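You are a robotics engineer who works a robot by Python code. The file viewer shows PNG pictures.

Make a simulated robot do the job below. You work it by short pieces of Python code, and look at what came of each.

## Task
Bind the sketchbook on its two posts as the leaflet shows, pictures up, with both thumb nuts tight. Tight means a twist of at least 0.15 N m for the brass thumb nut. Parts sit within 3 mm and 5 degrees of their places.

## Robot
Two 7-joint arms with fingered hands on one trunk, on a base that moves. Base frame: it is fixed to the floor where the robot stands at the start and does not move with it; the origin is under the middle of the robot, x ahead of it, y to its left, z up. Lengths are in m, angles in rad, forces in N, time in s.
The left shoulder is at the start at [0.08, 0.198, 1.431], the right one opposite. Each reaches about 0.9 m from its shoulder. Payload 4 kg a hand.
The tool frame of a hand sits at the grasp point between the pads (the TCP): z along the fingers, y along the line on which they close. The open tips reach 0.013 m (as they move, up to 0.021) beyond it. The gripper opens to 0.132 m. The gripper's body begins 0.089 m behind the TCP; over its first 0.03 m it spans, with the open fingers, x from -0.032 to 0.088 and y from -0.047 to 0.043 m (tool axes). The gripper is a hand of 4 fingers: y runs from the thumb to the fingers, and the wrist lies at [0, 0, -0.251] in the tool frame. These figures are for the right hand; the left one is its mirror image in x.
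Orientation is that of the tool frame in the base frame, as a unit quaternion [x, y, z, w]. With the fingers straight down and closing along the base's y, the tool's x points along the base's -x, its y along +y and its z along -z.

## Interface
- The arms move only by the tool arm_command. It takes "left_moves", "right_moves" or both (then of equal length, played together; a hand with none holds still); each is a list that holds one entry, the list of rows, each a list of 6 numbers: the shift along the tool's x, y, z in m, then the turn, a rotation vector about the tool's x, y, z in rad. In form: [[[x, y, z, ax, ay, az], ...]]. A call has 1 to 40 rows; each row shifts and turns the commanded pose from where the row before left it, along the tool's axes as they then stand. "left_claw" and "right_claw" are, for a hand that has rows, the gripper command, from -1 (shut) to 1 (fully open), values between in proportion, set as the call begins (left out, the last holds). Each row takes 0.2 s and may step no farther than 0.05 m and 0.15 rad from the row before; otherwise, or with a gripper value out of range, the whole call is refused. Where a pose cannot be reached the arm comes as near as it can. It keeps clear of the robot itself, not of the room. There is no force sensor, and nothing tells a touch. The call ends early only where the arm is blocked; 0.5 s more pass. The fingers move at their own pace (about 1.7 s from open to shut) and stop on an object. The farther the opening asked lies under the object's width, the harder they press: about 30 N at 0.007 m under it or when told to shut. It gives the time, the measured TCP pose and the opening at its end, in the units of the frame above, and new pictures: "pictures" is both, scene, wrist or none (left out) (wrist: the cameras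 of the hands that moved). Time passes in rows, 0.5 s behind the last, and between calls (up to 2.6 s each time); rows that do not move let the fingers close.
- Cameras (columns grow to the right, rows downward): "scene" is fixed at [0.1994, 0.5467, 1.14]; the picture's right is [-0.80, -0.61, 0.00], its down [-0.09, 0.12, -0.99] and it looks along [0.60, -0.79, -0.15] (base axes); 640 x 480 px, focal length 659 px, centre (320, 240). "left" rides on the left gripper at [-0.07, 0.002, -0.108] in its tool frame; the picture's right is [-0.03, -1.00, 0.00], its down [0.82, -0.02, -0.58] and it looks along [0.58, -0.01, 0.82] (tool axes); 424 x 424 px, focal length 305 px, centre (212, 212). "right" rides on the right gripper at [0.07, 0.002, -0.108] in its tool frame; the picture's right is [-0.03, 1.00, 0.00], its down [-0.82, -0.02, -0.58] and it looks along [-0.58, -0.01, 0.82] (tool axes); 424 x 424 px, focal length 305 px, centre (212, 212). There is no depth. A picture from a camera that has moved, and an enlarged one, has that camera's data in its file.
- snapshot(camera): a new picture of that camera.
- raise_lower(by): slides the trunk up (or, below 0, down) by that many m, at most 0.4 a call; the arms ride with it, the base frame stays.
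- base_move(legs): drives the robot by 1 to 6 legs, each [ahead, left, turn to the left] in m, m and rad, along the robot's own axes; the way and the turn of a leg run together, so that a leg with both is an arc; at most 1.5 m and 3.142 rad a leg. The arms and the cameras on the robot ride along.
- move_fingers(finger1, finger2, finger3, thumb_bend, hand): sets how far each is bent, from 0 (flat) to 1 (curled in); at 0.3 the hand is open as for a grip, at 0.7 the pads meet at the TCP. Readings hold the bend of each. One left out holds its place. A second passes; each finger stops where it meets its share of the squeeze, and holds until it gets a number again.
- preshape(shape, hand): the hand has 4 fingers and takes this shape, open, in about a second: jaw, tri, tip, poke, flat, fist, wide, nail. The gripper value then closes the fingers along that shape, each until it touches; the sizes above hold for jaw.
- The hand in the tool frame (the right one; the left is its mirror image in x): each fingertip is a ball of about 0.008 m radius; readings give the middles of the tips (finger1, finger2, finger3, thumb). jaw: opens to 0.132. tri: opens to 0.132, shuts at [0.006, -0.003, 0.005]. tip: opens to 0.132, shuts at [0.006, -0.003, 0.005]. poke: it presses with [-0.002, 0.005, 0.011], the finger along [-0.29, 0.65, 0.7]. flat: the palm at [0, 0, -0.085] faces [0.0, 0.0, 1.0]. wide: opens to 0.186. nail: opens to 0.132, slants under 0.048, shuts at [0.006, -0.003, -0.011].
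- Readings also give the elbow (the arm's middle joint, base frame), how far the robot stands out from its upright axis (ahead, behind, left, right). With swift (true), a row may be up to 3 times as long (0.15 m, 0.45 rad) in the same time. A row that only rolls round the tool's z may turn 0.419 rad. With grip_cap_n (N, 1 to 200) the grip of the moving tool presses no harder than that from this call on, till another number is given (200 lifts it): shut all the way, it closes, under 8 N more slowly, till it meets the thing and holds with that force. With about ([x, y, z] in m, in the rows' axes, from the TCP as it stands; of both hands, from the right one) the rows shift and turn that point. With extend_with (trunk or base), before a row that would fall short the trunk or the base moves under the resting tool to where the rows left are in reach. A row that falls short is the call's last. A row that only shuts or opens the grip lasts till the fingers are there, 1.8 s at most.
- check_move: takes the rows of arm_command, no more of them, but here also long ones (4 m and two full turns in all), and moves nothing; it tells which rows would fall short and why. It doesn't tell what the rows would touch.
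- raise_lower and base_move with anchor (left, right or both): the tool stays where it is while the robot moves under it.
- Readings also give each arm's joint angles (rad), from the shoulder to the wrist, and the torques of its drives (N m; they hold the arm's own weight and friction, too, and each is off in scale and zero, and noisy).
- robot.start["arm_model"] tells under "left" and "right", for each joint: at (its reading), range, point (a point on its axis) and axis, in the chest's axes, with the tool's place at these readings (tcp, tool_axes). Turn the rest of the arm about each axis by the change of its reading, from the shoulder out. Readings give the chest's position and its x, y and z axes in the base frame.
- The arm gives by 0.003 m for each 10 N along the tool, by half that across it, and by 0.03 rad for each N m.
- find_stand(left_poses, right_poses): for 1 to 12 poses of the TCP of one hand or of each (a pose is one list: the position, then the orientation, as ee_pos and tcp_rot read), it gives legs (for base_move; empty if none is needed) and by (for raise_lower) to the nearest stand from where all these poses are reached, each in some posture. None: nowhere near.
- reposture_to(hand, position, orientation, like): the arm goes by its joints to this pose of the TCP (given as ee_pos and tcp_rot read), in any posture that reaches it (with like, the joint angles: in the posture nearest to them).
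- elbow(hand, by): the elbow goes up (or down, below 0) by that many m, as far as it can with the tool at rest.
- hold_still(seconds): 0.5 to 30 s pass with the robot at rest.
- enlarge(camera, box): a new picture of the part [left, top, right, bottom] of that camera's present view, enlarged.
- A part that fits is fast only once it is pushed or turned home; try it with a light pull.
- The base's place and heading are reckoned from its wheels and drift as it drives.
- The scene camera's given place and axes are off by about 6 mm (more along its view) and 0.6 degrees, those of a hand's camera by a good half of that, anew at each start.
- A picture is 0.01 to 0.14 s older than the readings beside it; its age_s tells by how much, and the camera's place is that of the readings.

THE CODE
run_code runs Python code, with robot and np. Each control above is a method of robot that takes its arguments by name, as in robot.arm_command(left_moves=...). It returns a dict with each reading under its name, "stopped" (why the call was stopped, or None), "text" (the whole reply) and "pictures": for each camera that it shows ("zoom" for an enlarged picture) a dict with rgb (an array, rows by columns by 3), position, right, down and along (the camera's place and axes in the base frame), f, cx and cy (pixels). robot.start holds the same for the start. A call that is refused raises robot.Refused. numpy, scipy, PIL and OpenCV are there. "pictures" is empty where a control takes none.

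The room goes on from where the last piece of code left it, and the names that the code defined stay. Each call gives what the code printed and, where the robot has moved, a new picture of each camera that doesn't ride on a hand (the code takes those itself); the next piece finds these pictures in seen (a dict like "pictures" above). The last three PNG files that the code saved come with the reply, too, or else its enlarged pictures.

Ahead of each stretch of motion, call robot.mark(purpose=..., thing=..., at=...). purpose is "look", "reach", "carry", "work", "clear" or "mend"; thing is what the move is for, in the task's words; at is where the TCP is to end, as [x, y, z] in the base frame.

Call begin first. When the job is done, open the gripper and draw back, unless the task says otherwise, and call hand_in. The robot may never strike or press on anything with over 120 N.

Request:
begin()

```text
The code runs in /workdir/runs/start0.
clock: 0.0
left_ee_pos: [0.457, 0.0576, 0.9853]
left_tcp_rot: [-0.001, 1.0, 0.0, 0.0]
left_finger_gap: 0.132
left_shape: jaw
left_bend: [0.3, 0.3, 0.3, 0.3]
left_fingertips: [[-0.0179, 0.0741, 0.0051], [0.018, 0.0741, 0.0046], [0.0175, -0.0741, 0.0052], [-0.018, -0.074, 0.0051]]
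left_joint angles: [-0.36, -0.047, 0.59, 1.482, 1.965, 2.731, -2.388]
left_joint torques: [0.36, 10.26, 10.65, 5.9, -0.04, -0.03, -0.09]
left_elbow: [0.1828, 0.1603, 1.1383]
right_ee_pos: [0.3778, -0.2612, 1.0371]
right_tcp_rot: [0.0, 1.0, 0.0, -0.001]
right_finger_gap: 0.1318
right_shape: jaw
right_bend: [0.3, 0.3, 0.3, 0.3]
right_fingertips: [[0.0181, 0.0745, 0.005], [-0.0181, 0.0739, 0.005], [-0.0183, -0.074, 0.0047], [0.0187, -0.0744, 0.0048]]
right_joint angles: [0.213, -0.703, 1.29, 1.457, 1.908, 2.796, 0.124]
right_joint torques: [0.35, 4.34, 9.89, 6.05, -0.14, 0.07, 0.03]
right_elbow: [0.0927, -0.1994, 1.1812]
trunk travel left (down, up): [-0.84, 0.0]
robot x, y, heading: [-0.0005, 0.0024, 0.001]
stands out: [0.55, 0.275, 0.285, 0.345]
chest position: [0.0015, -0.0, 1.43]
chest axes: [[1.0, 0.0, -0.0015], [0.0, 1.0, 0.0005], [0.0015, -0.0005, 1.0]]
at 0 s; pictures: scene
```

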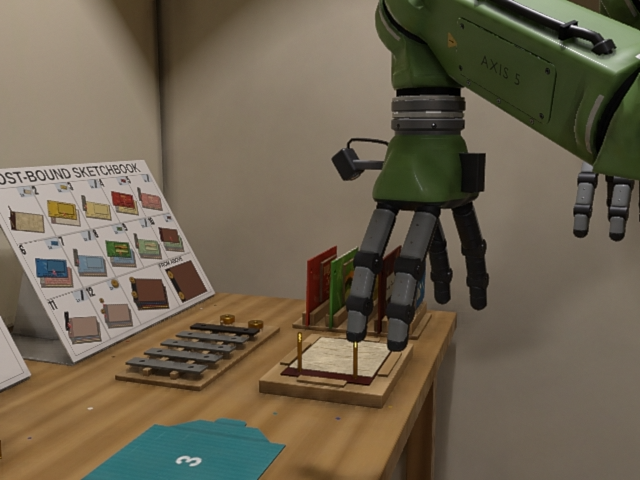

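```python
from PIL import Image
import os
def save(p,name): Image.fromarray(p['rgb']).save(name)
print(robot.start.keys())
print(robot.start['arm_model'])
for c in ['left','right']:
    r=robot.snapshot(camera=c); 
    print(r['pictures'].keys())
    p=list(r['pictures'].values())[0]; save(p,c+'0.png'); print({k:v for k,v in p.items() if k!='rgb'})
r=robot.enlarge(camera='scene',box=[0,150,220,370]); p=r['pictures']['zoom']; save(p,'leaf0.png');print(p['rgb'].shape,{k:v for k,v in p.items() if k!='rgb'})
```

```text
dict_keys(['stopped', 'text', 'clock', 'left_ee_pos', 'left_tcp_rot', 'left_finger_gap', 'left_shape', 'left_bend', 'left_fingertips', 'left_joint angles', 'left_joint torques', 'left_elbow', 'right_ee_pos', 'right_tcp_rot', 'right_finger_gap', 'right_shape', 'right_bend', 'right_fingertips', 'right_joint angles', 'right_joint torques', 'right_elbow', 'trunk travel left (down, up)', 'robot x, y, heading', 'stands out', 'chest position', 'chest axes', 'pictures', 'arm_model'])
{'left': {'at': [-0.36006, -0.0473, 0.58905, 1.48248, 1.96454, 2.73161, -2.38761], 'range': [[-1.8675, 1.8675], [-1.15192, 2.16421], [-0.45379, 1.65806], [0.03491, 2.56563], [-2.86234, 2.86234], [-2.86234, 2.86234], [-3.00197, 3.00197]], 'point': [[0.0777, 0.1982, 0.1002], [0.0778, 0.1982, 0.0002], [0.0706, 0.2009, -0.1676], [0.1808, 0.1595, -0.2927], [0.2777, 0.123, -0.2822], [0.4521, 0.0573, -0.191], [0.4522, 0.0573, -0.261]], 'axis': [[-0.0015, 0.0005, 1.0], [-0.3524, -0.9359, -0.0001], [-0.3524, -0.9359, -0.0001], [-0.3524, -0.9359, -0.0001], [-0.8406, 0.3165, -0.4396], [-0.6324, 0.593, 0.4984], [-0.0022, 0.0006, 1.0]], 'slides': [False, False, False, False, False, False, False], 'tcp': [0.4526, 0.0572, -0.4423], 'tool_axes': [[-1.0, 0.0, -0.0022], [0.0, 1.0, -0.0006], [0.0022, -0.0006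, -1.0]]}, 'right': {'at': [0.21258, -0.70267, 1.2891, 1.4577, 1.90712, 2.79549, 0.12357], 'range': [[-1.8675, 1.8675], [-1.15192, 2.16421], [-0.45379, 1.65806], [0.03491, 2.56563], [-2.86234, 2.86234], [-2.86234, 2.86234], [-3.00197, 3.00197]], 'point': [[0.0777, -0.1968, 0.1004], [0.0778, -0.1969, 0.0003], [-0.0281, -0.174, -0.128], [0.0923, -0.2, -0.2477], [0.1933, -0.2218, -0.2351], [0.3736, -0.2607, -0.1402], [0.3738, -0.2608, -0.2102]], 'axis': [[0.0015, -0.0005, -1.0], [-0.211, -0.9775, 0.0001], [-0.211, -0.9775, 0.0001], [-0.211, -0.9775, 0.0001], [0.8693, -0.1876, 0.4573], [0.8605, 0.1066, -0.4982], [0.0023, -0.0004, -1.0]], 'slides': [False, False, False, False, False, False, False], 'tcp': [0.3742, -0.2609, -0.3916], 'tool_axes': [[-1.0, 0.0, -0.0023], [0.0, 1.0, -0.0004], [0.0023, -0.0004, -1.0]]}}
dict_keys(['left'])
{'position': array([0.5248, 0.0562, 1.0952]), 'right': array([ 0.0256, -0.9997, -0.0013]), 'down': array([-0.8151, -0.0215,  0.579 ]), 'along': array([-0.5788, -0.0137, -0.8153]), 'f': 304.9, 'cx': 212.0, 'cy': 212.0, 'age_s': 0.041}
dict_keys(['right'])
{'position': array([ 0.3072, -0.2604,  1.1448]), 'right': array([0.0259, 0.9997, 0.002 ]), 'down': array([ 0.8166, -0.0223,  0.5768]), 'along': array([ 0.5767, -0.0133, -0.8169]), 'f': 304.9, 'cx': 212.0, 'cy': 212.0, 'age_s': 0.051}
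(480, 640, 3) {'position': array([0.1994, 0.5467, 1.14  ]), 'right': array([-0.7958, -0.6055,  0.    ]), 'down': array([-0.0908,  0.1193, -0.9887]), 'along': array([ 0.5987, -0.7868, -0.1499]), 'f': 1438.7, 'cx': 698.2, 'cy': 196.4, 'age_s': 0.104}
at 0 s; pictures: left0.png, right0.png, leaf0.png
```

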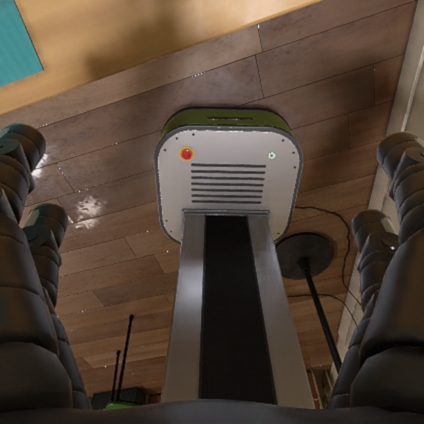

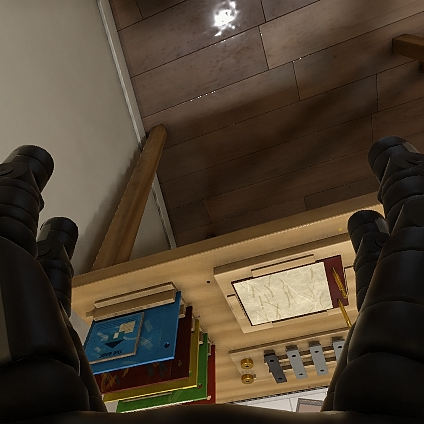

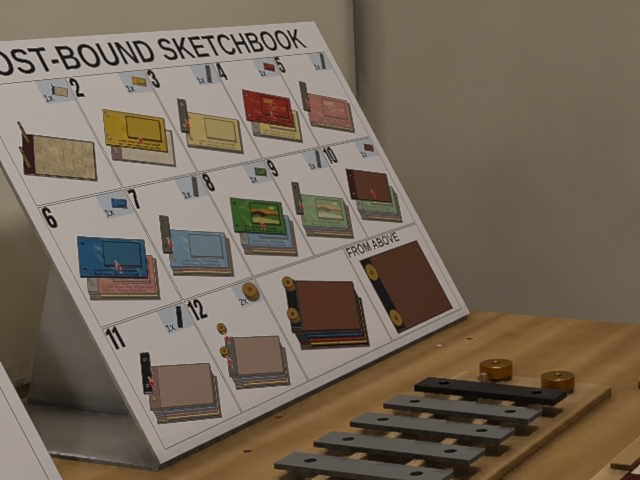

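```python
def zoom(cam,box,name):
    r=robot.enlarge(camera=cam,box=box); p=r['pictures']['zoom']; save(p,name); return p
z1=zoom('scene',[0,170,107,250],'a.png')
z2=zoom('scene',[85,160,192,240],'b.png')
z3=zoom('scene',[15,225,122,305],'c.png')
```

```text
at 0 s; pictures: a.png, b.png, c.png
```

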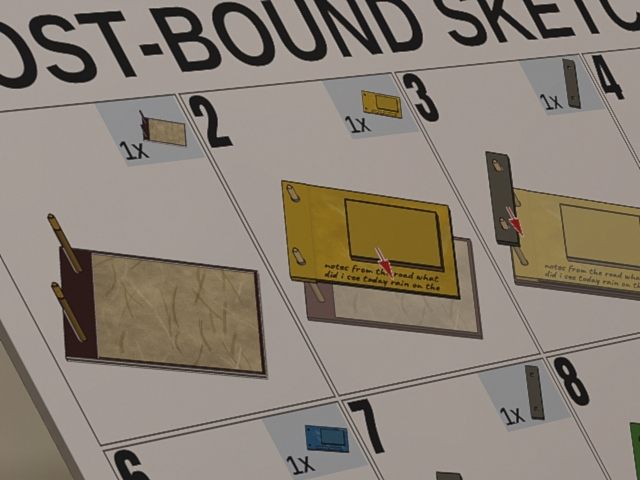

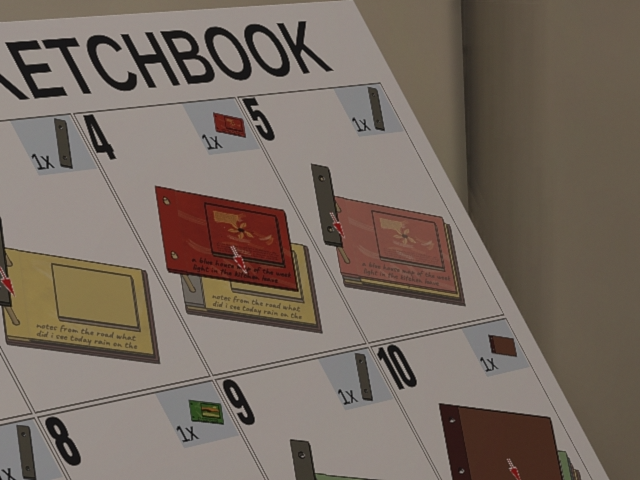

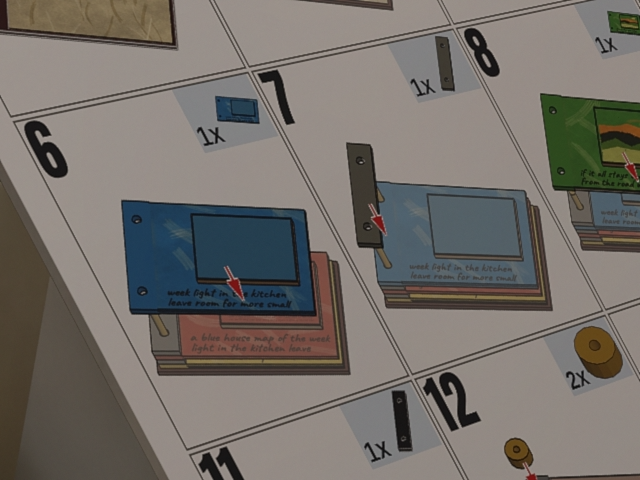

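```python
z1=zoom('scene',[95,210,202,290],'a.png')
z2=zoom('scene',[45,275,152,355],'b.png')
z3=zoom('scene',[115,250,222,330],'c.png')
```

```text
at 0 s; pictures: a.png, b.png, c.png
```

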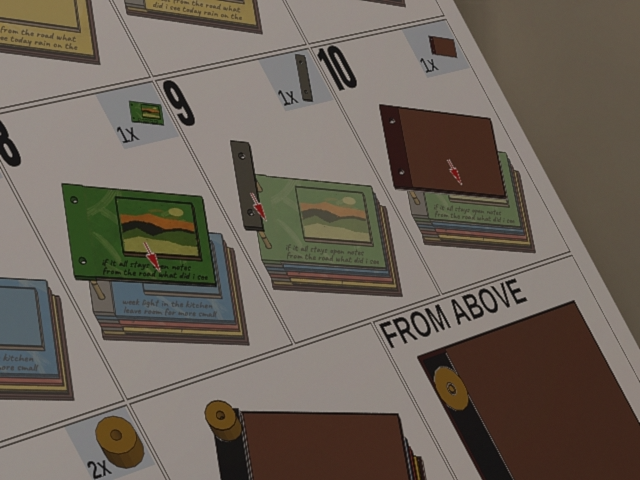

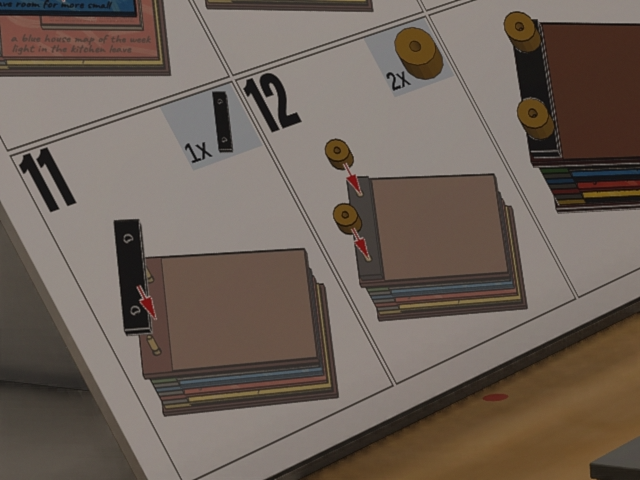

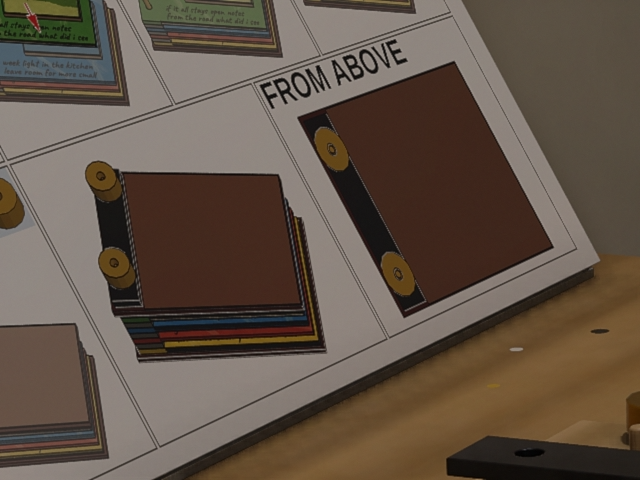

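```python
z1=zoom('scene',[250,300,430,420],'a.png')
z2=zoom('scene',[285,230,445,350],'b.png')
z3=zoom('scene',[110,290,290,400],'c.png')
```

```text
at 0 s; pictures: a.png, b.png, c.png
```

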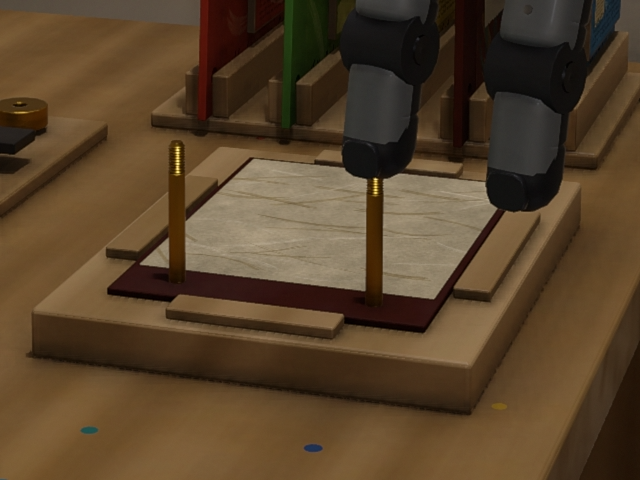

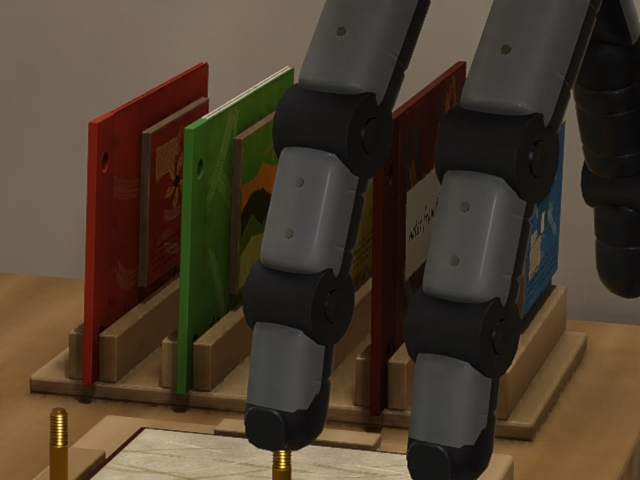

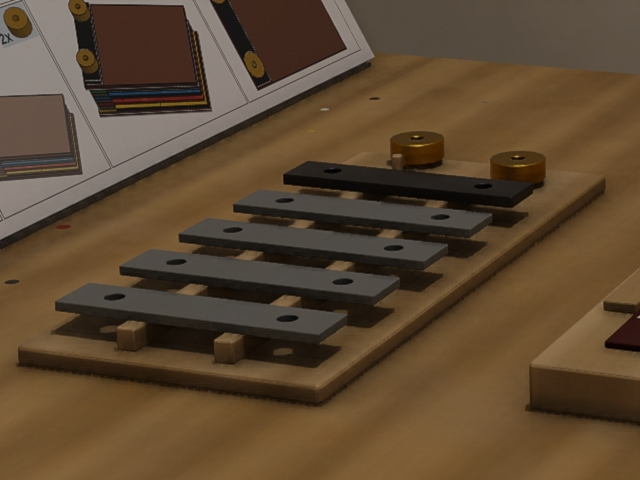

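```python
z4=zoom('right',[70,270,230,424],'a.png')
z5=zoom('right',[205,220,375,350],'b.png')
z6=zoom('right',[220,320,360,424],'c.png')
```

```text
at 0 s; pictures: a.png, b.png, c.png
```

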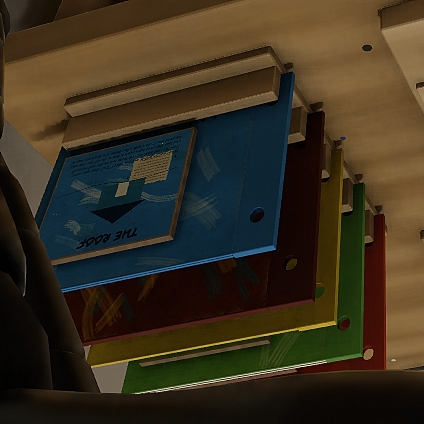

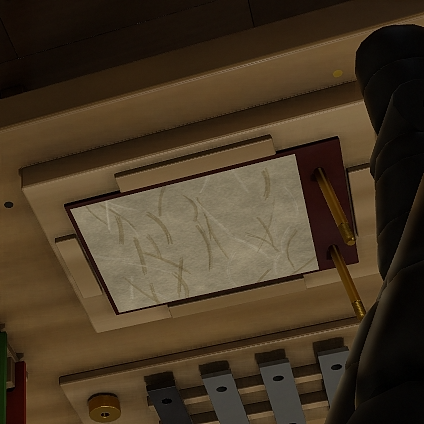

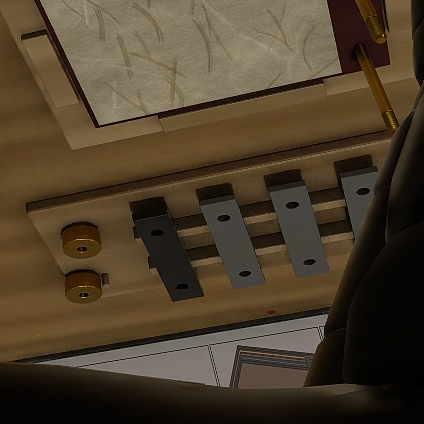

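```python
S_post=zoom('scene',[275,320,382,400],'a.png')
R_post=zoom('right',[300,240,371,335],'b.png')
R_rack=zoom('right',[150,280,230,420],'c.png')
for p in (S_post,R_post,R_rack): print(p['rgb'].shape,{k:v for k,v in p.items() if k!='rgb'})
```

```text
(480, 640, 3) {'position': array([0.1994, 0.5467, 1.14  ]), 'right': array([-0.7958, -0.6055,  0.    ]), 'down': array([-0.0908,  0.1193, -0.9887]), 'along': array([ 0.5987, -0.7868, -0.1499]), 'f': 3944.0, 'cx': 269.2, 'cy': -477.8, 'age_s': 0.104}
(424, 424, 3) {'position': array([ 0.3072, -0.2604,  1.1448]), 'right': array([0.0259, 0.9997, 0.002 ]), 'down': array([ 0.8166, -0.0223,  0.5768]), 'along': array([ 0.5767, -0.0133, -0.8169]), 'f': 1361.0, 'cx': -339.2, 'cy': -125.0, 'age_s': 0.051}
(424, 424, 3) {'position': array([ 0.3072, -0.2604,  1.1448]), 'right': array([0.0259, 0.9997, 0.002 ]), 'down': array([ 0.8166, -0.0223,  0.5768]), 'along': array([ 0.5767, -0.0133, -0.8169]), 'f': 923.5, 'cx': 278.6, 'cy': -205.9, 'age_s': 0.051}
at 0 s; pictures: a.png, b.png, c.png
```

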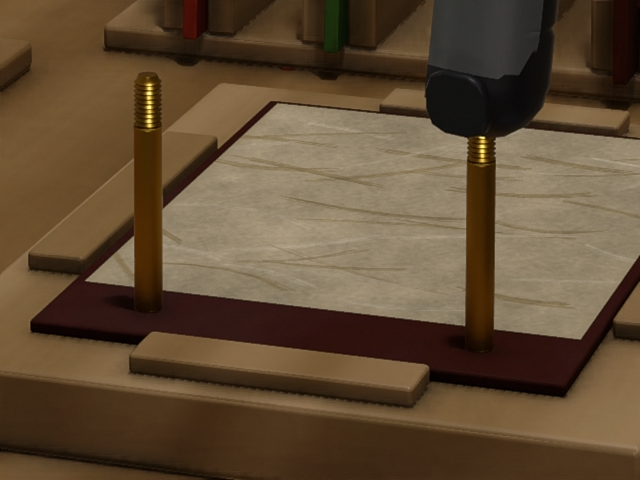

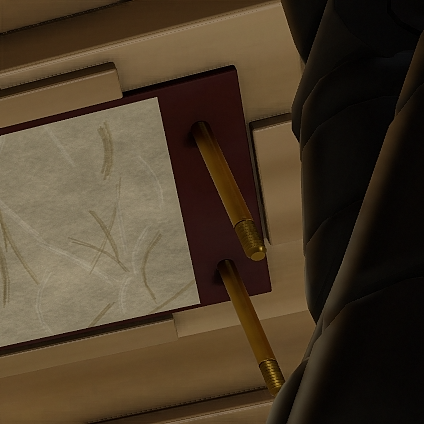

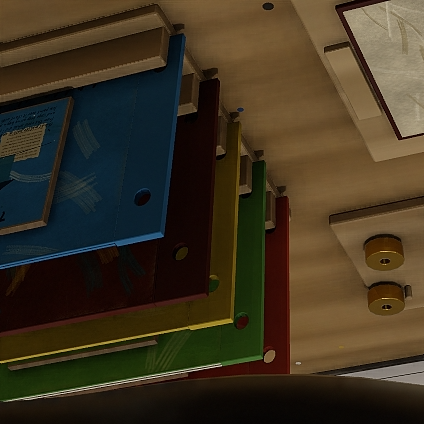

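```python
np.set_printoptions(precision=4,suppress=True,linewidth=150)
def ray(p,u,v):
    d=p['along']+p['right']*(u-p['cx'])/p['f']+p['down']*(v-p['cy'])/p['f']
    return np.array(p['position']),d/np.linalg.norm(d)
def tri(*obs):
    A=np.zeros((3,3));b=np.zeros(3);rs=[]
    for p,u,v in obs:
        o,d=ray(p,u,v);M=np.eye(3)-np.outer(d,d);A+=M;b+=M@o;rs.append((o,M))
    x=np.linalg.solve(A,b)
    return x,[round(float(np.linalg.norm(M@(x-o))),4) for o,M in rs]
def onz(p,u,v,z):
    o,d=ray(p,u,v);return o+d*(z-o[2])/d[2]
def proj(p,x):
    d=np.array(x)-p['position'];z=d@p['along']
    return np.array([p['cx']+p['f']*(d@p['right'])/z,p['cy']+p['f']*(d@p['down'])/z])
print('near foot',tri((S_post,480,348),(R_post,201,128)))
print('far foot',tri((S_post,148,308),(R_post,226,265)))
print('cov near-left',tri((S_post,565,385),(R_post,235,67)))
print('cov far-left',tri((S_post,31,323),(R_post,271,292)))
print('paper near',tri((S_post,583,339),(R_post,158,98)))
print('paper far',tri((S_post,85,281),(R_post,200,304)))
print('cov far right',tri((S_post,273,101),(R_rack,400,138)))
```

```text
near foot (array([ 0.6292, -0.0967,  0.8458]), [0.0073, 0.0073])
far foot (array([ 0.6983, -0.0736,  0.845 ]), [0.0079, 0.0079])
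cov near-left (array([ 0.6044, -0.0912,  0.8451]), [0.0077, 0.0077])
cov far-left (array([ 0.7143, -0.054 ,  0.844 ]), [0.0076, 0.0076])
paper near (array([ 0.6148, -0.1131,  0.8464]), [0.0071, 0.0071])
paper far (array([ 0.7195, -0.0781,  0.845 ]), [0.008, 0.008])
cov far right (array([ 0.7633, -0.2035,  0.8453]), [0.0091, 0.0091])
at 0 s; pictures: none, as the robot has not moved
```

```python
import cv2
from scipy.spatial.transform import Rotation as Rot
def show(p,name,scale=None,gamma=0.7,pts=None,grid=True):
    im=p['rgb'].astype(np.float32)/255
    im=(np.clip(im,0,1)**gamma*255).astype(np.uint8)
    if scale is None: scale=2 if im.shape[1]<500 else 1.5
    im=cv2.resize(im,None,fx=scale,fy=scale,interpolation=cv2.INTER_CUBIC)
    H,W=p['rgb'].shape[:2]
    if grid:
        for x in range(0,W,50):
            cv2.line(im,(int(x*scale),0),(int(x*scale),8),(255,255,0),1);cv2.putText(im,str(x),(int(x*scale)+2,18),0,0.4,(255,255,0),1)
        for y in range(0,H,50):
            cv2.line(im,(0,int(y*scale)),(8,int(y*scale)),(255,255,0),1);cv2.putText(im,str(y),(10,int(y*scale)+4),0,0.4,(255,255,0),1)
    if pts is not None:
        for x in pts:
            q=proj(p,x) if len(x)==3 else np.array(x)
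            if np.all(np.abs(q)<5000): cv2.drawMarker(im,(int(round(q[0]*scale)),int(round(q[1]*scale))),(0,255,255),cv2.MARKER_CROSS,9,1)
    Image.fromarray(im).save(name)
def Z(cam,box):
    return robot.enlarge(camera=cam,box=[int(b) for b in box])['pictures']['zoom']
S_rack=Z('scene',[285,235,445,355]); show(S_rack,'a.png',scale=1)
S_tray=Z('scene',[110,290,290,400]); show(S_tray,'b.png',scale=1)
R_tray=Z('right',[220,320,360,424]); show(R_tray,'c.png',scale=1)
S0=robot.snapshot(camera='scene')['pictures']['scene']
R0=robot.snapshot(camera='right')['pictures']['right']
L0=robot.snapshot(camera='left')['pictures']['left']
print(robot.start['text'])
```

```text
clock: 0.0
left_ee_pos: [0.457, 0.0576, 0.9853]
left_tcp_rot: [-0.001, 1.0, 0.0, 0.0]
left_finger_gap: 0.132
left_shape: jaw
left_bend: [0.3, 0.3, 0.3, 0.3]
left_fingertips: [[-0.0179, 0.0741, 0.0051], [0.018, 0.0741, 0.0046], [0.0175, -0.0741, 0.0052], [-0.018, -0.074, 0.0051]]
left_joint angles: [-0.36, -0.047, 0.59, 1.482, 1.965, 2.731, -2.388]
left_joint torques: [0.36, 10.26, 10.65, 5.9, -0.04, -0.03, -0.09]
left_elbow: [0.1828, 0.1603, 1.1383]
right_ee_pos: [0.3778, -0.2612, 1.0371]
right_tcp_rot: [0.0, 1.0, 0.0, -0.001]
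right_finger_gap: 0.1318
right_shape: jaw
right_bend: [0.3, 0.3, 0.3, 0.3]
right_fingertips: [[0.0181, 0.0745, 0.005], [-0.0181, 0.0739, 0.005], [-0.0183, -0.074, 0.0047], [0.0187, -0.0744, 0.0048]]
right_joint angles: [0.213, -0.703, 1.29, 1.457, 1.908, 2.796, 0.124]
right_joint torques: [0.35, 4.34, 9.89, 6.05, -0.14, 0.07, 0.03]
right_elbow: [0.0927, -0.1994, 1.1812]
trunk travel left (down, up): [-0.84, 0.0]
robot x, y, heading: [-0.0005, 0.0024, 0.001]
stands out: [0.55, 0.275, 0.285, 0.345]
chest position: [0.0015, -0.0, 1.43]
chest axes: [[1.0, 0.0, -0.0015], [0.0, 1.0, 0.0005], [0.0015, -0.0005, 1.0]]
at 0 s; pictures: a.png, b.png, c.png
```

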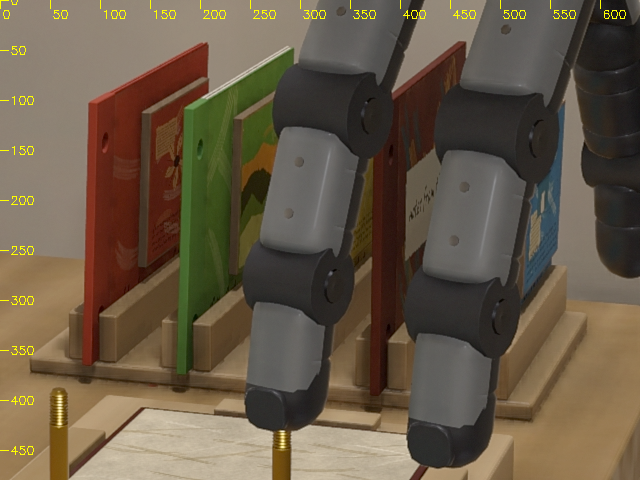

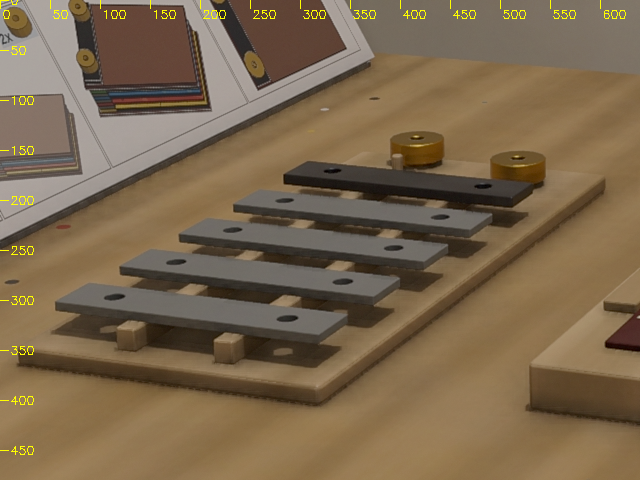

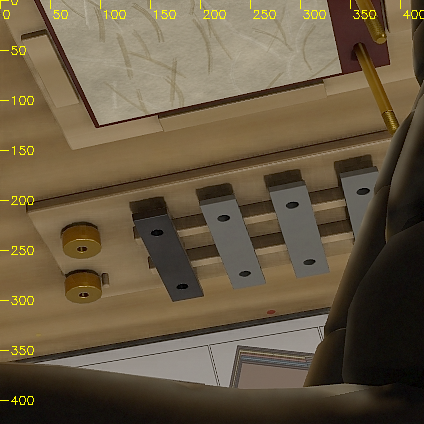

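```python
from scipy.optimize import least_squares
def corr(p,e):
    Rc=np.array([p['right'],p['down'],p['along']]).T
    R2=Rc@Rot.from_rotvec(e[3:6]).as_matrix()
    q=dict(p);q['position']=p['position']+Rc@e[:3];q['right'],q['down'],q['along']=R2.T
    return q
obs={
'nfoot':[(S_post,480,348),(R_post,201,128)],
'ffoot':[(S_post,148,308),(R_post,226,265)],
'cNL':[(S_post,565,385),(R_post,235,67)],
'cFL':[(S_post,31,323),(R_post,271,292)],
'pN':[(S_post,583,339),(R_post,158,98)],
'pF':[(S_post,85,281),(R_post,200,304)],
'cFR':[(S_post,273,101),(R_rack,400,138)],
'nutN':[(S_tray,518,157),(R_tray,82,249)],
'nutF':[(S_tray,417,136),(R_tray,83,295)],
'barN':[(S_tray,483,186),(R_tray,157,233)],
'barF':[(S_tray,332,171),(R_tray,182,286)],
's4N':[(S_tray,440,217),(R_tray,224,218)],
's4F':[(S_tray,285,201),(R_tray,245,274)],
's3N':[(S_tray,394,248),(R_tray,293,205)],
's3F':[(S_tray,233,230),(R_tray,309,262)],
's2N':[(S_tray,343,282),(R_tray,363,191)],
'trayNR':[(S_tray,605,178),(R_tray,27,211)],
'redhole':[(S_rack,105,143),(R_rack,269,356)],
'greenhole':[(S_rack,200,150),(R_rack,241,321)],
'covhole':[(S_rack,391,154),(R_rack,181,253)],
'greentop':[(S_rack,192,109),(R_rack,262,358)],
}
names=list(obs)
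def res(x):
    es,er=x[:6],x[6:12];P=x[12:].reshape(-1,3);r=[]
    for n,X in zip(names,P):
        for p,u,v in obs[n]:
            e=es if p['position'][1]>0.5 else er
            r+=list((proj(corr(p,e),X)-[u,v])/1.5)
    r+=list(es/[.004,.004,.008,.007,.007,.007])+list(er/[.002,.002,.004,.004,.004,.004])
    return np.array(r)
x0=np.r_[np.zeros(12),np.array([tri(*obs[n])[0] for n in names]).ravel()]
s=least_squares(res,x0,x_scale=0.001);print(s.x[:6],s.x[6:12],np.sqrt(np.mean(s.fun[:-12]**2)))
P0=dict(zip(names,s.x[12:].reshape(-1,3)));eS=s.x[:6];eR=s.x[6:12]
d=P0['cFR']-P0['cFL'];th=np.arctan2(d[1],d[0])+np.pi/2;print(np.degrees(th))
U=np.array([np.cos(th),np.sin(th),0]);V=np.array([-np.sin(th),np.cos(th),0]);T=np.array([U,V,[0,0,1]])
for n in names: print(n,P0[n],T@P0[n])
```

```text
[ 0.0011  0.002  -0.0011 -0.0108  0.0056 -0.0052] [ 0.0001  0.0005 -0.0009 -0.0035  0.0004 -0.0005] 0.2895395327583625
18.104178319654956
nfoot [ 0.6264 -0.0966  0.8411] [ 0.5654 -0.2865  0.8411]
ffoot [ 0.6953 -0.0737  0.8405] [ 0.638  -0.2862  0.8405]
cNL [ 0.6018 -0.091   0.8406] [ 0.5438 -0.2735  0.8406]
cFL [ 0.7112 -0.0542  0.8395] [ 0.6591 -0.2725  0.8395]
pN [ 0.612  -0.1131  0.8416] [ 0.5466 -0.2976  0.8416]
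pF [ 0.7165 -0.0784  0.8404] [ 0.6566 -0.2972  0.8404]
cFR [ 0.7602 -0.204   0.8406] [ 0.6591 -0.4301  0.8406]
nutN [ 0.8924 -0.2068  0.8392] [ 0.7839 -0.4739  0.8392]
nutF [ 0.9527 -0.2037  0.839 ] [ 0.8422 -0.4896  0.839 ]
barN [ 0.871  -0.1613  0.8408] [ 0.7778 -0.424   0.8408]
barF [ 0.94   -0.1385  0.8399] [ 0.8504 -0.4237  0.8399]
s4N [ 0.8574 -0.1213  0.8396] [ 0.7773 -0.3817  0.8396]
s4F [ 0.9261 -0.0986  0.839 ] [ 0.8496 -0.3815  0.839 ]
s3N [ 0.8438 -0.0815  0.8396] [ 0.7767 -0.3397  0.8396]
s3F [ 0.913  -0.059   0.8389] [ 0.8495 -0.3398  0.8389]
s2N [ 0.8309 -0.042   0.8392] [ 0.7767 -0.2982  0.8392]
trayNR [ 0.8706 -0.2414  0.8254] [ 0.7525 -0.5     0.8254]
redhole [ 0.8359 -0.2784  0.9182] [ 0.708  -0.5244  0.9182]
greenhole [ 0.7979 -0.2915  0.918 ] [ 0.6679 -0.525   0.918 ]
covhole [ 0.7235 -0.3153  0.9223] [ 0.5897 -0.5245  0.9223]
greentop [ 0.7942 -0.2804  0.937 ] [ 0.6677 -0.5133  0.937 ]
at 0 s; pictures: none, as the robot has not moved
```

```python
Sc=corr(S0,eS);Rc_=corr(R0,eR)
print('wall',[T@onz(Rc_,*q,0) for q in [(108,15),(145,135),(176,246)]])
print('table edge',[T@onz(Rc_,*q,0.818) for q in [(75,288),(200,254),(370,205)]])
print('table right end',[T@onz(Sc,*q,0.818) for q in [(457,313),(300,300),(220,292)]])
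print('leaflet foot',[T@onz(Sc,*q,0.818) for q in [(215,296),(73,363)]])
print('leg',[T@onz(Rc_,*q,0) for q in [(157,127),(395,45)]])
print('stand base',[ (onz(L0,*q,0.02),T@onz(L0,*q,0.02)) for q in [(303,232),(333,255),(305,258),(303,280)]])
print('robot base',[ onz(L0,*q,0.25) for q in [(228,127),(160,150),(300,160)]])
print('wall L',[T@onz(L0,*q,0) for q in [(418,0),(350,280),(333,360)]])
AM=robot.start['arm_model']
def fk(h,q,full=False):
    m=AM[h];R=np.eye(3);t=np.zeros(3);pts=[];axs=[]
    for i in range(7):
        a=np.array(m['axis'][i]);a=a/np.linalg.norm(a);p=np.array(m['point'][i])
        pts.append(R@p+t);axs.append(R@a)
        Ri=Rot.from_rotvec(a*(q[i]-m['at'][i])).as_matrix()
        t=t+R@(p-Ri@p);R=R@Ri
    pos=R@np.array(m['tcp'])+t;Rt=R@np.array(m['tool_axes']).T
    if full: return pos,Rt,np.array(pts),np.array(axs)
    return pos,Rt
for h in AM:
    pts=np.array(AM[h]['point']);print(np.linalg.norm(np.diff(pts,axis=0),axis=1))
show(L0,'a.png');show(R0,'b.png')
```

```text
wall [array([ 0.1501, -0.6673,  0.    ]), array([ 0.5439, -0.7365,  0.    ]), array([ 1.1162, -0.8533,  0.    ])]
table edge [array([ 0.498, -0.677,  0.818]), array([ 0.4961, -0.4621,  0.818 ]), array([ 0.4895, -0.2231,  0.818 ])]
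table right end [array([ 0.496 , -0.7155,  0.818 ]), array([ 0.7953, -0.7052,  0.818 ]), array([ 0.9703, -0.7098,  0.818 ])]
leaflet foot [array([ 0.9642, -0.6767,  0.818 ]), array([ 0.9693, -0.2658,  0.818 ])]
leg [array([ 0.5306, -0.6785,  0.    ]), array([0.5426, 0.187 , 0.    ])]
stand base [(array([-0.3388, -0.3772,  0.02  ]), array([-0.4392, -0.2533,  0.02  ])), (array([-0.4763, -0.5493,  0.02  ]), array([-0.6235, -0.3741,  0.02  ])), (array([-0.4996, -0.419 ,  0.02  ]), array([-0.6051, -0.2429,  0.02  ])), (array([-0.6544, -0.44  ,  0.02  ]), array([-0.7587, -0.2149,  0.02  ]))]
robot base [array([0.2218, 0.0041, 0.25  ]), array([0.1466, 0.2022, 0.25  ]), array([ 0.1251, -0.2198,  0.25  ])]
wall L [array([ 0.3325, -0.687 ,  0.    ]), array([-0.8524, -0.4524,  0.    ]), array([-1.6287, -0.3152,  0.    ])]
[0.1    0.168  0.1718 0.1041 0.2075 0.07  ]
[0.1001 0.1679 0.1718 0.1041 0.2074 0.07  ]
at 0 s; pictures: a.png, b.png
```

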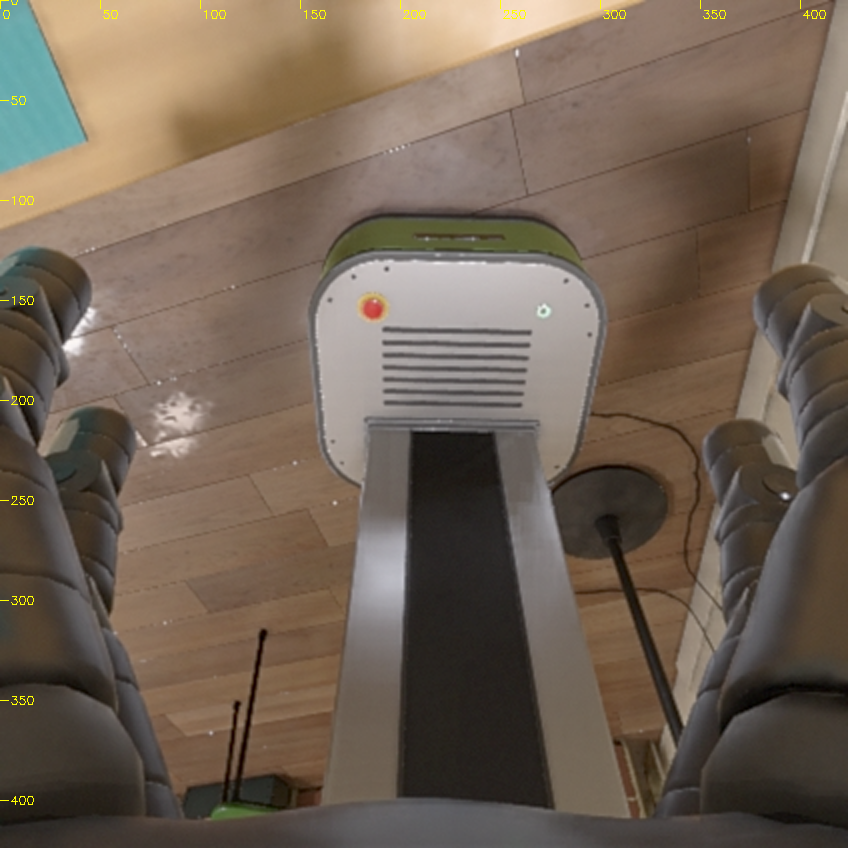

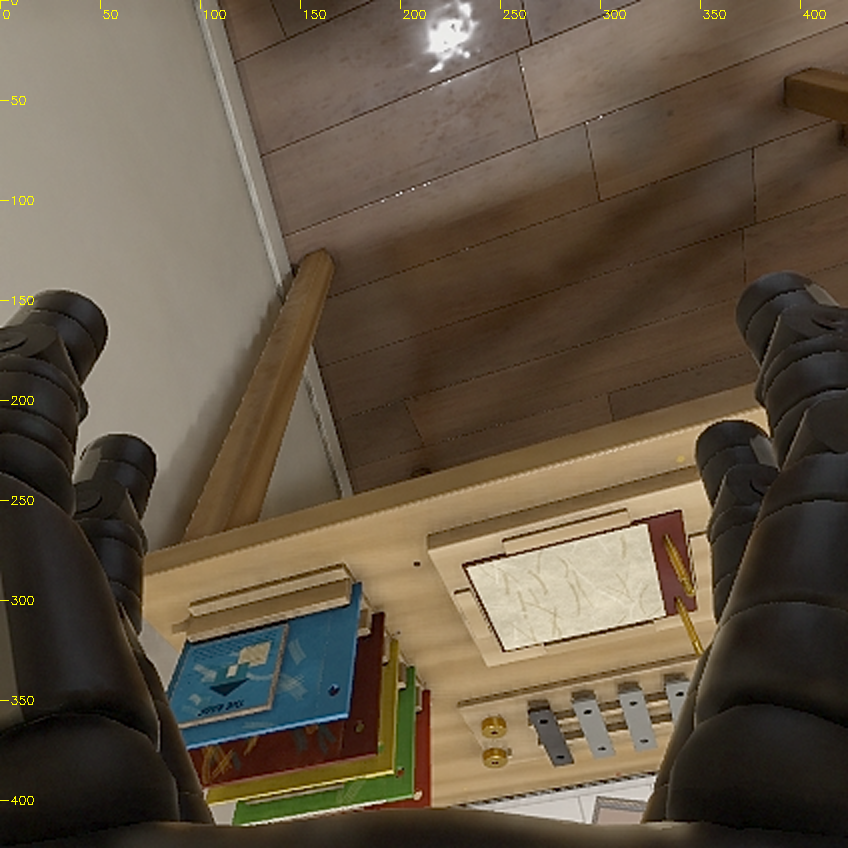

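```python
LO={h:np.array(AM[h]['range'])[:,0] for h in AM};HI={h:np.array(AM[h]['range'])[:,1] for h in AM}
_A={h:np.array(AM[h]['axis'])/np.linalg.norm(AM[h]['axis'],axis=1)[:,None] for h in AM};_P={h:np.array(AM[h]['point']) for h in AM}
def rodr(a,t):
    K=np.array([[0,-a[2],a[1]],[a[2],0,-a[0]],[-a[1],a[0],0]]);return np.eye(3)+np.sin(t)*K+(1-np.cos(t))*K@K
def fk(h,q):
    R=np.eye(3);t=np.zeros(3);pts=np.zeros((7,3));axs=np.zeros((7,3));at=AM[h]['at']
    for i in range(7):
        a=_A[h][i];p=_P[h][i];pts[i]=R@p+t;axs[i]=R@a
        Ri=rodr(a,q[i]-at[i]);t=t+R@(p-Ri@p);R=R@Ri
    return R@np.array(AM[h]['tcp'])+t,R@np.array(AM[h]['tool_axes']).T,pts,axs
def ik(h,pos,R,q0,it=60):
    q=np.array(q0,float);mid=(LO[h]+HI[h])/2;half=(HI[h]-LO[h])/2
    for k in range(it):
        p,Rt,pts,axs=fk(h,q)
        e=np.r_[pos-p,0.25*Rot.from_matrix(R@Rt.T).as_rotvec()]
        J=np.vstack([np.cross(axs,p-pts).T,0.25*axs.T])
        s=(q-mid)/half;g=-0.15*s**5*half
        Jp=J.T@np.linalg.inv(J@J.T+1e-4*np.eye(6))
        dq=Jp@e+((np.eye(7)-Jp@J)@g if k<it-8 else 0)
        dq*=min(1,0.4/np.abs(dq).max()) if np.abs(dq).max()>0 else 1
        q=np.clip(q+dq,LO[h],HI[h])
    p,Rt,pts,axs=fk(h,q)
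    err=np.linalg.norm(np.r_[pos-p,0.25*Rot.from_matrix(R@Rt.T).as_rotvec()])
    return q,err,np.minimum(q-LO[h],HI[h]-q).min(),pts
def Rz(a): return Rot.from_rotvec([0,0,a]).as_matrix()
def axes(x,z): x=np.array(x,float);z=np.array(z,float);return np.array([x,np.cross(z,x),z]).T
uu,vv,zz=np.eye(3)
def evalstand(u0,v0,hd,zc,poses,verbose=False):
    out=[];qs={h:np.array(AM[h]['at']) for h in AM}
    for n,h,p,R in poses:
        pc=Rz(-hd)@(np.array(p)-[u0,v0,zc]);Rc=Rz(-hd)@R
        q,err,m,pts=ik(h,pc,Rc,qs[h],40);
        if err<0.002: qs[h]=q
        W=(Rz(hd)@pts.T).T+[u0,v0,zc]
        out.append((err,m))
        if verbose: print(n,h,'err %.3f m %.2f'%(err,m),q.round(2),'elb',W[3].round(2),'w5',W[4].round(2))
    return np.array(out)
RR=axes(vv,-zz);RL=axes(vv,-zz)
poses=[('rackY','right',[.628,-.622,.92],RR),('rackB','right',[.549,-.622,.92],RR),('rackBup','right',[.549,-.622,1.06],RR),('rackR','right',[.708,-.622,.92],RR),('rackRup','right',[.708,-.622,1.06],RR),
('jig','left',[.602,-.315,.85],RL),('jigup','left',[.602,-.315,.95],RL),('s1','left',[.813,-.256,.84],RL),('bar','left',[.813,-.424,.84],RL),('nutN','left',[.784,-.474,.84],RL),('nutF','left',[.842,-.49,.84],RL),('nutFr','right',[.842,-.49,.84],RR),('postr','right',[.565,-.286,.89],RR)]
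for st in [(0.20,-0.27,-0.15,1.25),(0.22,-0.29,-0.15,1.33),(0.24,-0.29,-0.19,1.28)]:
    print(st);evalstand(*st,poses,True)
```

```text
(0.2, -0.27, -0.15, 1.25)
rackY right err 0.002 m 0.00 [ 0.22 -0.36  1.66  0.67  2.07  2.61  1.7 ] elb [ 0.35 -0.52  1.08] w5 [ 0.45 -0.55  1.09]
rackB right err 0.025 m 0.00 [ 0.3  -0.73  1.66  1.08  1.86  2.85  1.41] elb [ 0.29 -0.5   1.05] w5 [ 0.38 -0.54  1.06]
rackBup right err 0.774 m 0.00 [ 0.57 -1.15  1.66  0.03  1.14  2.86 -0.13] elb [ 0.22 -0.45  1.05] w5 [ 0.23 -0.46  0.95]
rackR right err 0.000 m 0.25 [0.16 0.07 1.41 0.42 2.19 2.46 1.88] elb [ 0.42 -0.53  1.1 ] w5 [ 0.52 -0.56  1.1 ]
rackRup right err 0.005 m 0.00 [0.16 0.38 1.65 0.03 1.87 2.84 1.56] elb [ 0.43 -0.54  1.2 ] w5 [ 0.53 -0.57  1.22]
jig left err 0.099 m 0.00 [-0.52 -0.66  1.66  0.65  2.34  2.21 -3.  ] elb [ 0.35 -0.12  1.06] w5 [ 0.43 -0.18  1.03]
jigup left err 0.363 m 0.00 [-0.63 -1.15  1.66  0.94  1.81  2.69 -3.  ] elb [ 0.28 -0.06  1.05] w5 [ 0.34 -0.12  1.  ]
s1 left err 0.118 m 0.00 [-0.16  0.38  1.23  0.03  2.57  1.87 -3.  ] elb [ 0.52 -0.16  1.14] w5 [ 0.62 -0.19  1.11]
bar left err 0.021 m 0.00 [-0.44  0.98  0.43  0.03  2.61  1.73 -3.  ] elb [ 0.57 -0.26  1.17] w5 [ 0.64 -0.31  1.12]
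nutN left err 0.005 m 0.00 [-0.53  1.01  0.28  0.19  2.58  1.8  -3.  ] elb [ 0.55 -0.28  1.15] w5 [ 0.62 -0.34  1.11]
nutF left err 0.045 m 0.10 [-0.5   1.51 -0.33  0.14  2.73  1.53 -2.89] elb [ 0.58 -0.29  1.21] w5 [ 0.64 -0.34  1.15]
nutFr right err 0.000 m 0.47 [-0.13  0.91  0.02  0.82  2.38  2.17  2.36] elb [ 0.54 -0.48  1.07] w5 [ 0.64 -0.49  1.06]
postr right err 0.000 m 0.14 [-0.69 -0.52  1.52  1.    2.01  2.69  2.55] elb [ 0.31 -0.44  1.04] w5 [ 0.4  -0.38  1.05]
(0.22, -0.29, -0.15, 1.33)
rackY right err 0.000 m 0.25 [ 0.19 -0.47  1.41  0.95  2.22  2.42  1.88] elb [ 0.34 -0.52  1.11] w5 [ 0.44 -0.56  1.11]
rackB right err 0.000 m 0.22 [ 0.27 -0.8   1.43  1.28  2.16  2.49  1.74] elb [ 0.28 -0.5   1.1 ] w5 [ 0.37 -0.54  1.1 ]
rackBup right err 0.278 m 0.00 [ 0.3  -1.15  1.66  1.12  1.55  2.86  1.01] elb [ 0.23 -0.48  1.13] w5 [ 0.32 -0.52  1.1 ]
rackR right err 0.000 m 0.45 [ 0.13 -0.08  1.21  0.71  2.28  2.34  2.  ] elb [ 0.42 -0.54  1.12] w5 [ 0.52 -0.57  1.12]
rackRup right err 0.005 m 0.00 [0.13 0.02 1.66 0.31 2.02 2.66 1.75] elb [ 0.43 -0.54  1.22] w5 [ 0.53 -0.57  1.22]
jig left err 0.033 m 0.00 [-0.5  -0.76  1.66  0.64  2.52  1.91 -3.  ] elb [ 0.36 -0.13  1.13] w5 [ 0.43 -0.19  1.09]
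jigup left err 0.140 m 0.00 [-0.52 -0.86  1.66  0.85  2.25  2.33 -3.  ] elb [ 0.34 -0.12  1.13] w5 [ 0.42 -0.18  1.1 ]
s1 left err 0.096 m 0.00 [-0.14  0.26  1.17  0.03  2.65  1.67 -3.  ] elb [ 0.53 -0.17  1.18] w5 [ 0.62 -0.19  1.14]
bar left err 0.015 m 0.00 [-0.43  0.78  0.41  0.19  2.64  1.66 -3.  ] elb [ 0.57 -0.26  1.18] w5 [ 0.64 -0.31  1.13]
nutN left err 0.000 m 0.02 [-0.53  0.84  0.24  0.34  2.62  1.71 -2.98] elb [ 0.55 -0.29  1.17] w5 [ 0.62 -0.35  1.12]
nutF left err 0.045 m 0.00 [-0.49  0.98 -0.07  0.6   2.61  1.78 -3.  ] elb [ 0.56 -0.28  1.16] w5 [ 0.64 -0.34  1.12]
nutFr right err 0.000 m 0.34 [-0.16  0.84 -0.07  0.8   2.52  1.93  2.53] elb [ 0.54 -0.49  1.12] w5 [ 0.63 -0.49  1.09]
postr right err 0.000 m 0.23 [-0.77 -0.32  0.9   1.4   2.05  2.64  2.66] elb [ 0.33 -0.46  1.05] w5 [ 0.41 -0.4   1.06]
(0.24, -0.29, -0.19, 1.28)
rackY right err 0.000 m 0.03 [ 0.15 -0.57  1.63  0.9   2.1   2.57  1.76] elb [ 0.35 -0.52  1.09] w5 [ 0.45 -0.56  1.09]
rackB right err 0.000 m 0.00 [ 0.24 -0.93  1.66  1.27  2.03  2.65  1.6 ] elb [ 0.28 -0.5   1.08] w5 [ 0.38 -0.54  1.09]
rackBup right err 0.499 m 0.00 [ 0.33 -1.15  1.66  0.73  1.18  2.86  0.38] elb [ 0.24 -0.48  1.08] w5 [ 0.31 -0.52  1.02]
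rackR right err 0.000 m 0.20 [ 0.09 -0.15  1.46  0.59  2.2   2.45  1.91] elb [ 0.42 -0.54  1.11] w5 [ 0.52 -0.57  1.1 ]
rackRup right err 0.096 m 0.00 [0.09 0.03 1.66 0.2  1.78 2.86 1.49] elb [ 0.44 -0.54  1.17] w5 [ 0.54 -0.57  1.16]
jig left err 0.067 m 0.00 [-0.51 -0.92  1.66  0.91  2.39  2.15 -3.  ] elb [ 0.36 -0.11  1.08] w5 [ 0.44 -0.18  1.05]
jigup left err 0.238 m 0.00 [-0.57 -1.15  1.66  1.1   2.01  2.57 -3.  ] elb [ 0.32 -0.08  1.08] w5 [ 0.4  -0.15  1.05]
s1 left err 0.114 m 0.00 [-0.11  0.06  1.5   0.03  2.59  1.83 -3.  ] elb [ 0.52 -0.16  1.15] w5 [ 0.62 -0.19  1.11]
bar left err 0.026 m 0.00 [-0.41  0.53  0.94  0.03  2.58  1.79 -3.  ] elb [ 0.56 -0.25  1.15] w5 [ 0.64 -0.31  1.11]
nutN left err 0.007 m 0.00 [-0.51  0.55  0.82  0.16  2.55  1.86 -3.  ] elb [ 0.55 -0.28  1.14] w5 [ 0.63 -0.34  1.1 ]
nutF left err 0.000 m 0.02 [-0.47  1.24 -0.15  0.29  2.64  1.66 -2.98] elb [ 0.61 -0.31  1.18] w5 [ 0.68 -0.36  1.13]
nutFr right err 0.000 m 0.51 [-0.2   0.7   0.13  0.94  2.36  2.22  2.37] elb [ 0.54 -0.49  1.07] w5 [ 0.64 -0.49  1.05]
postr right err 0.000 m 0.18 [-0.83 -0.52  1.33  1.19  2.01  2.68  2.65] elb [ 0.33 -0.46  1.05] w5 [ 0.41 -0.4   1.05]
at 0 s; pictures: none, as the robot has not moved
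```

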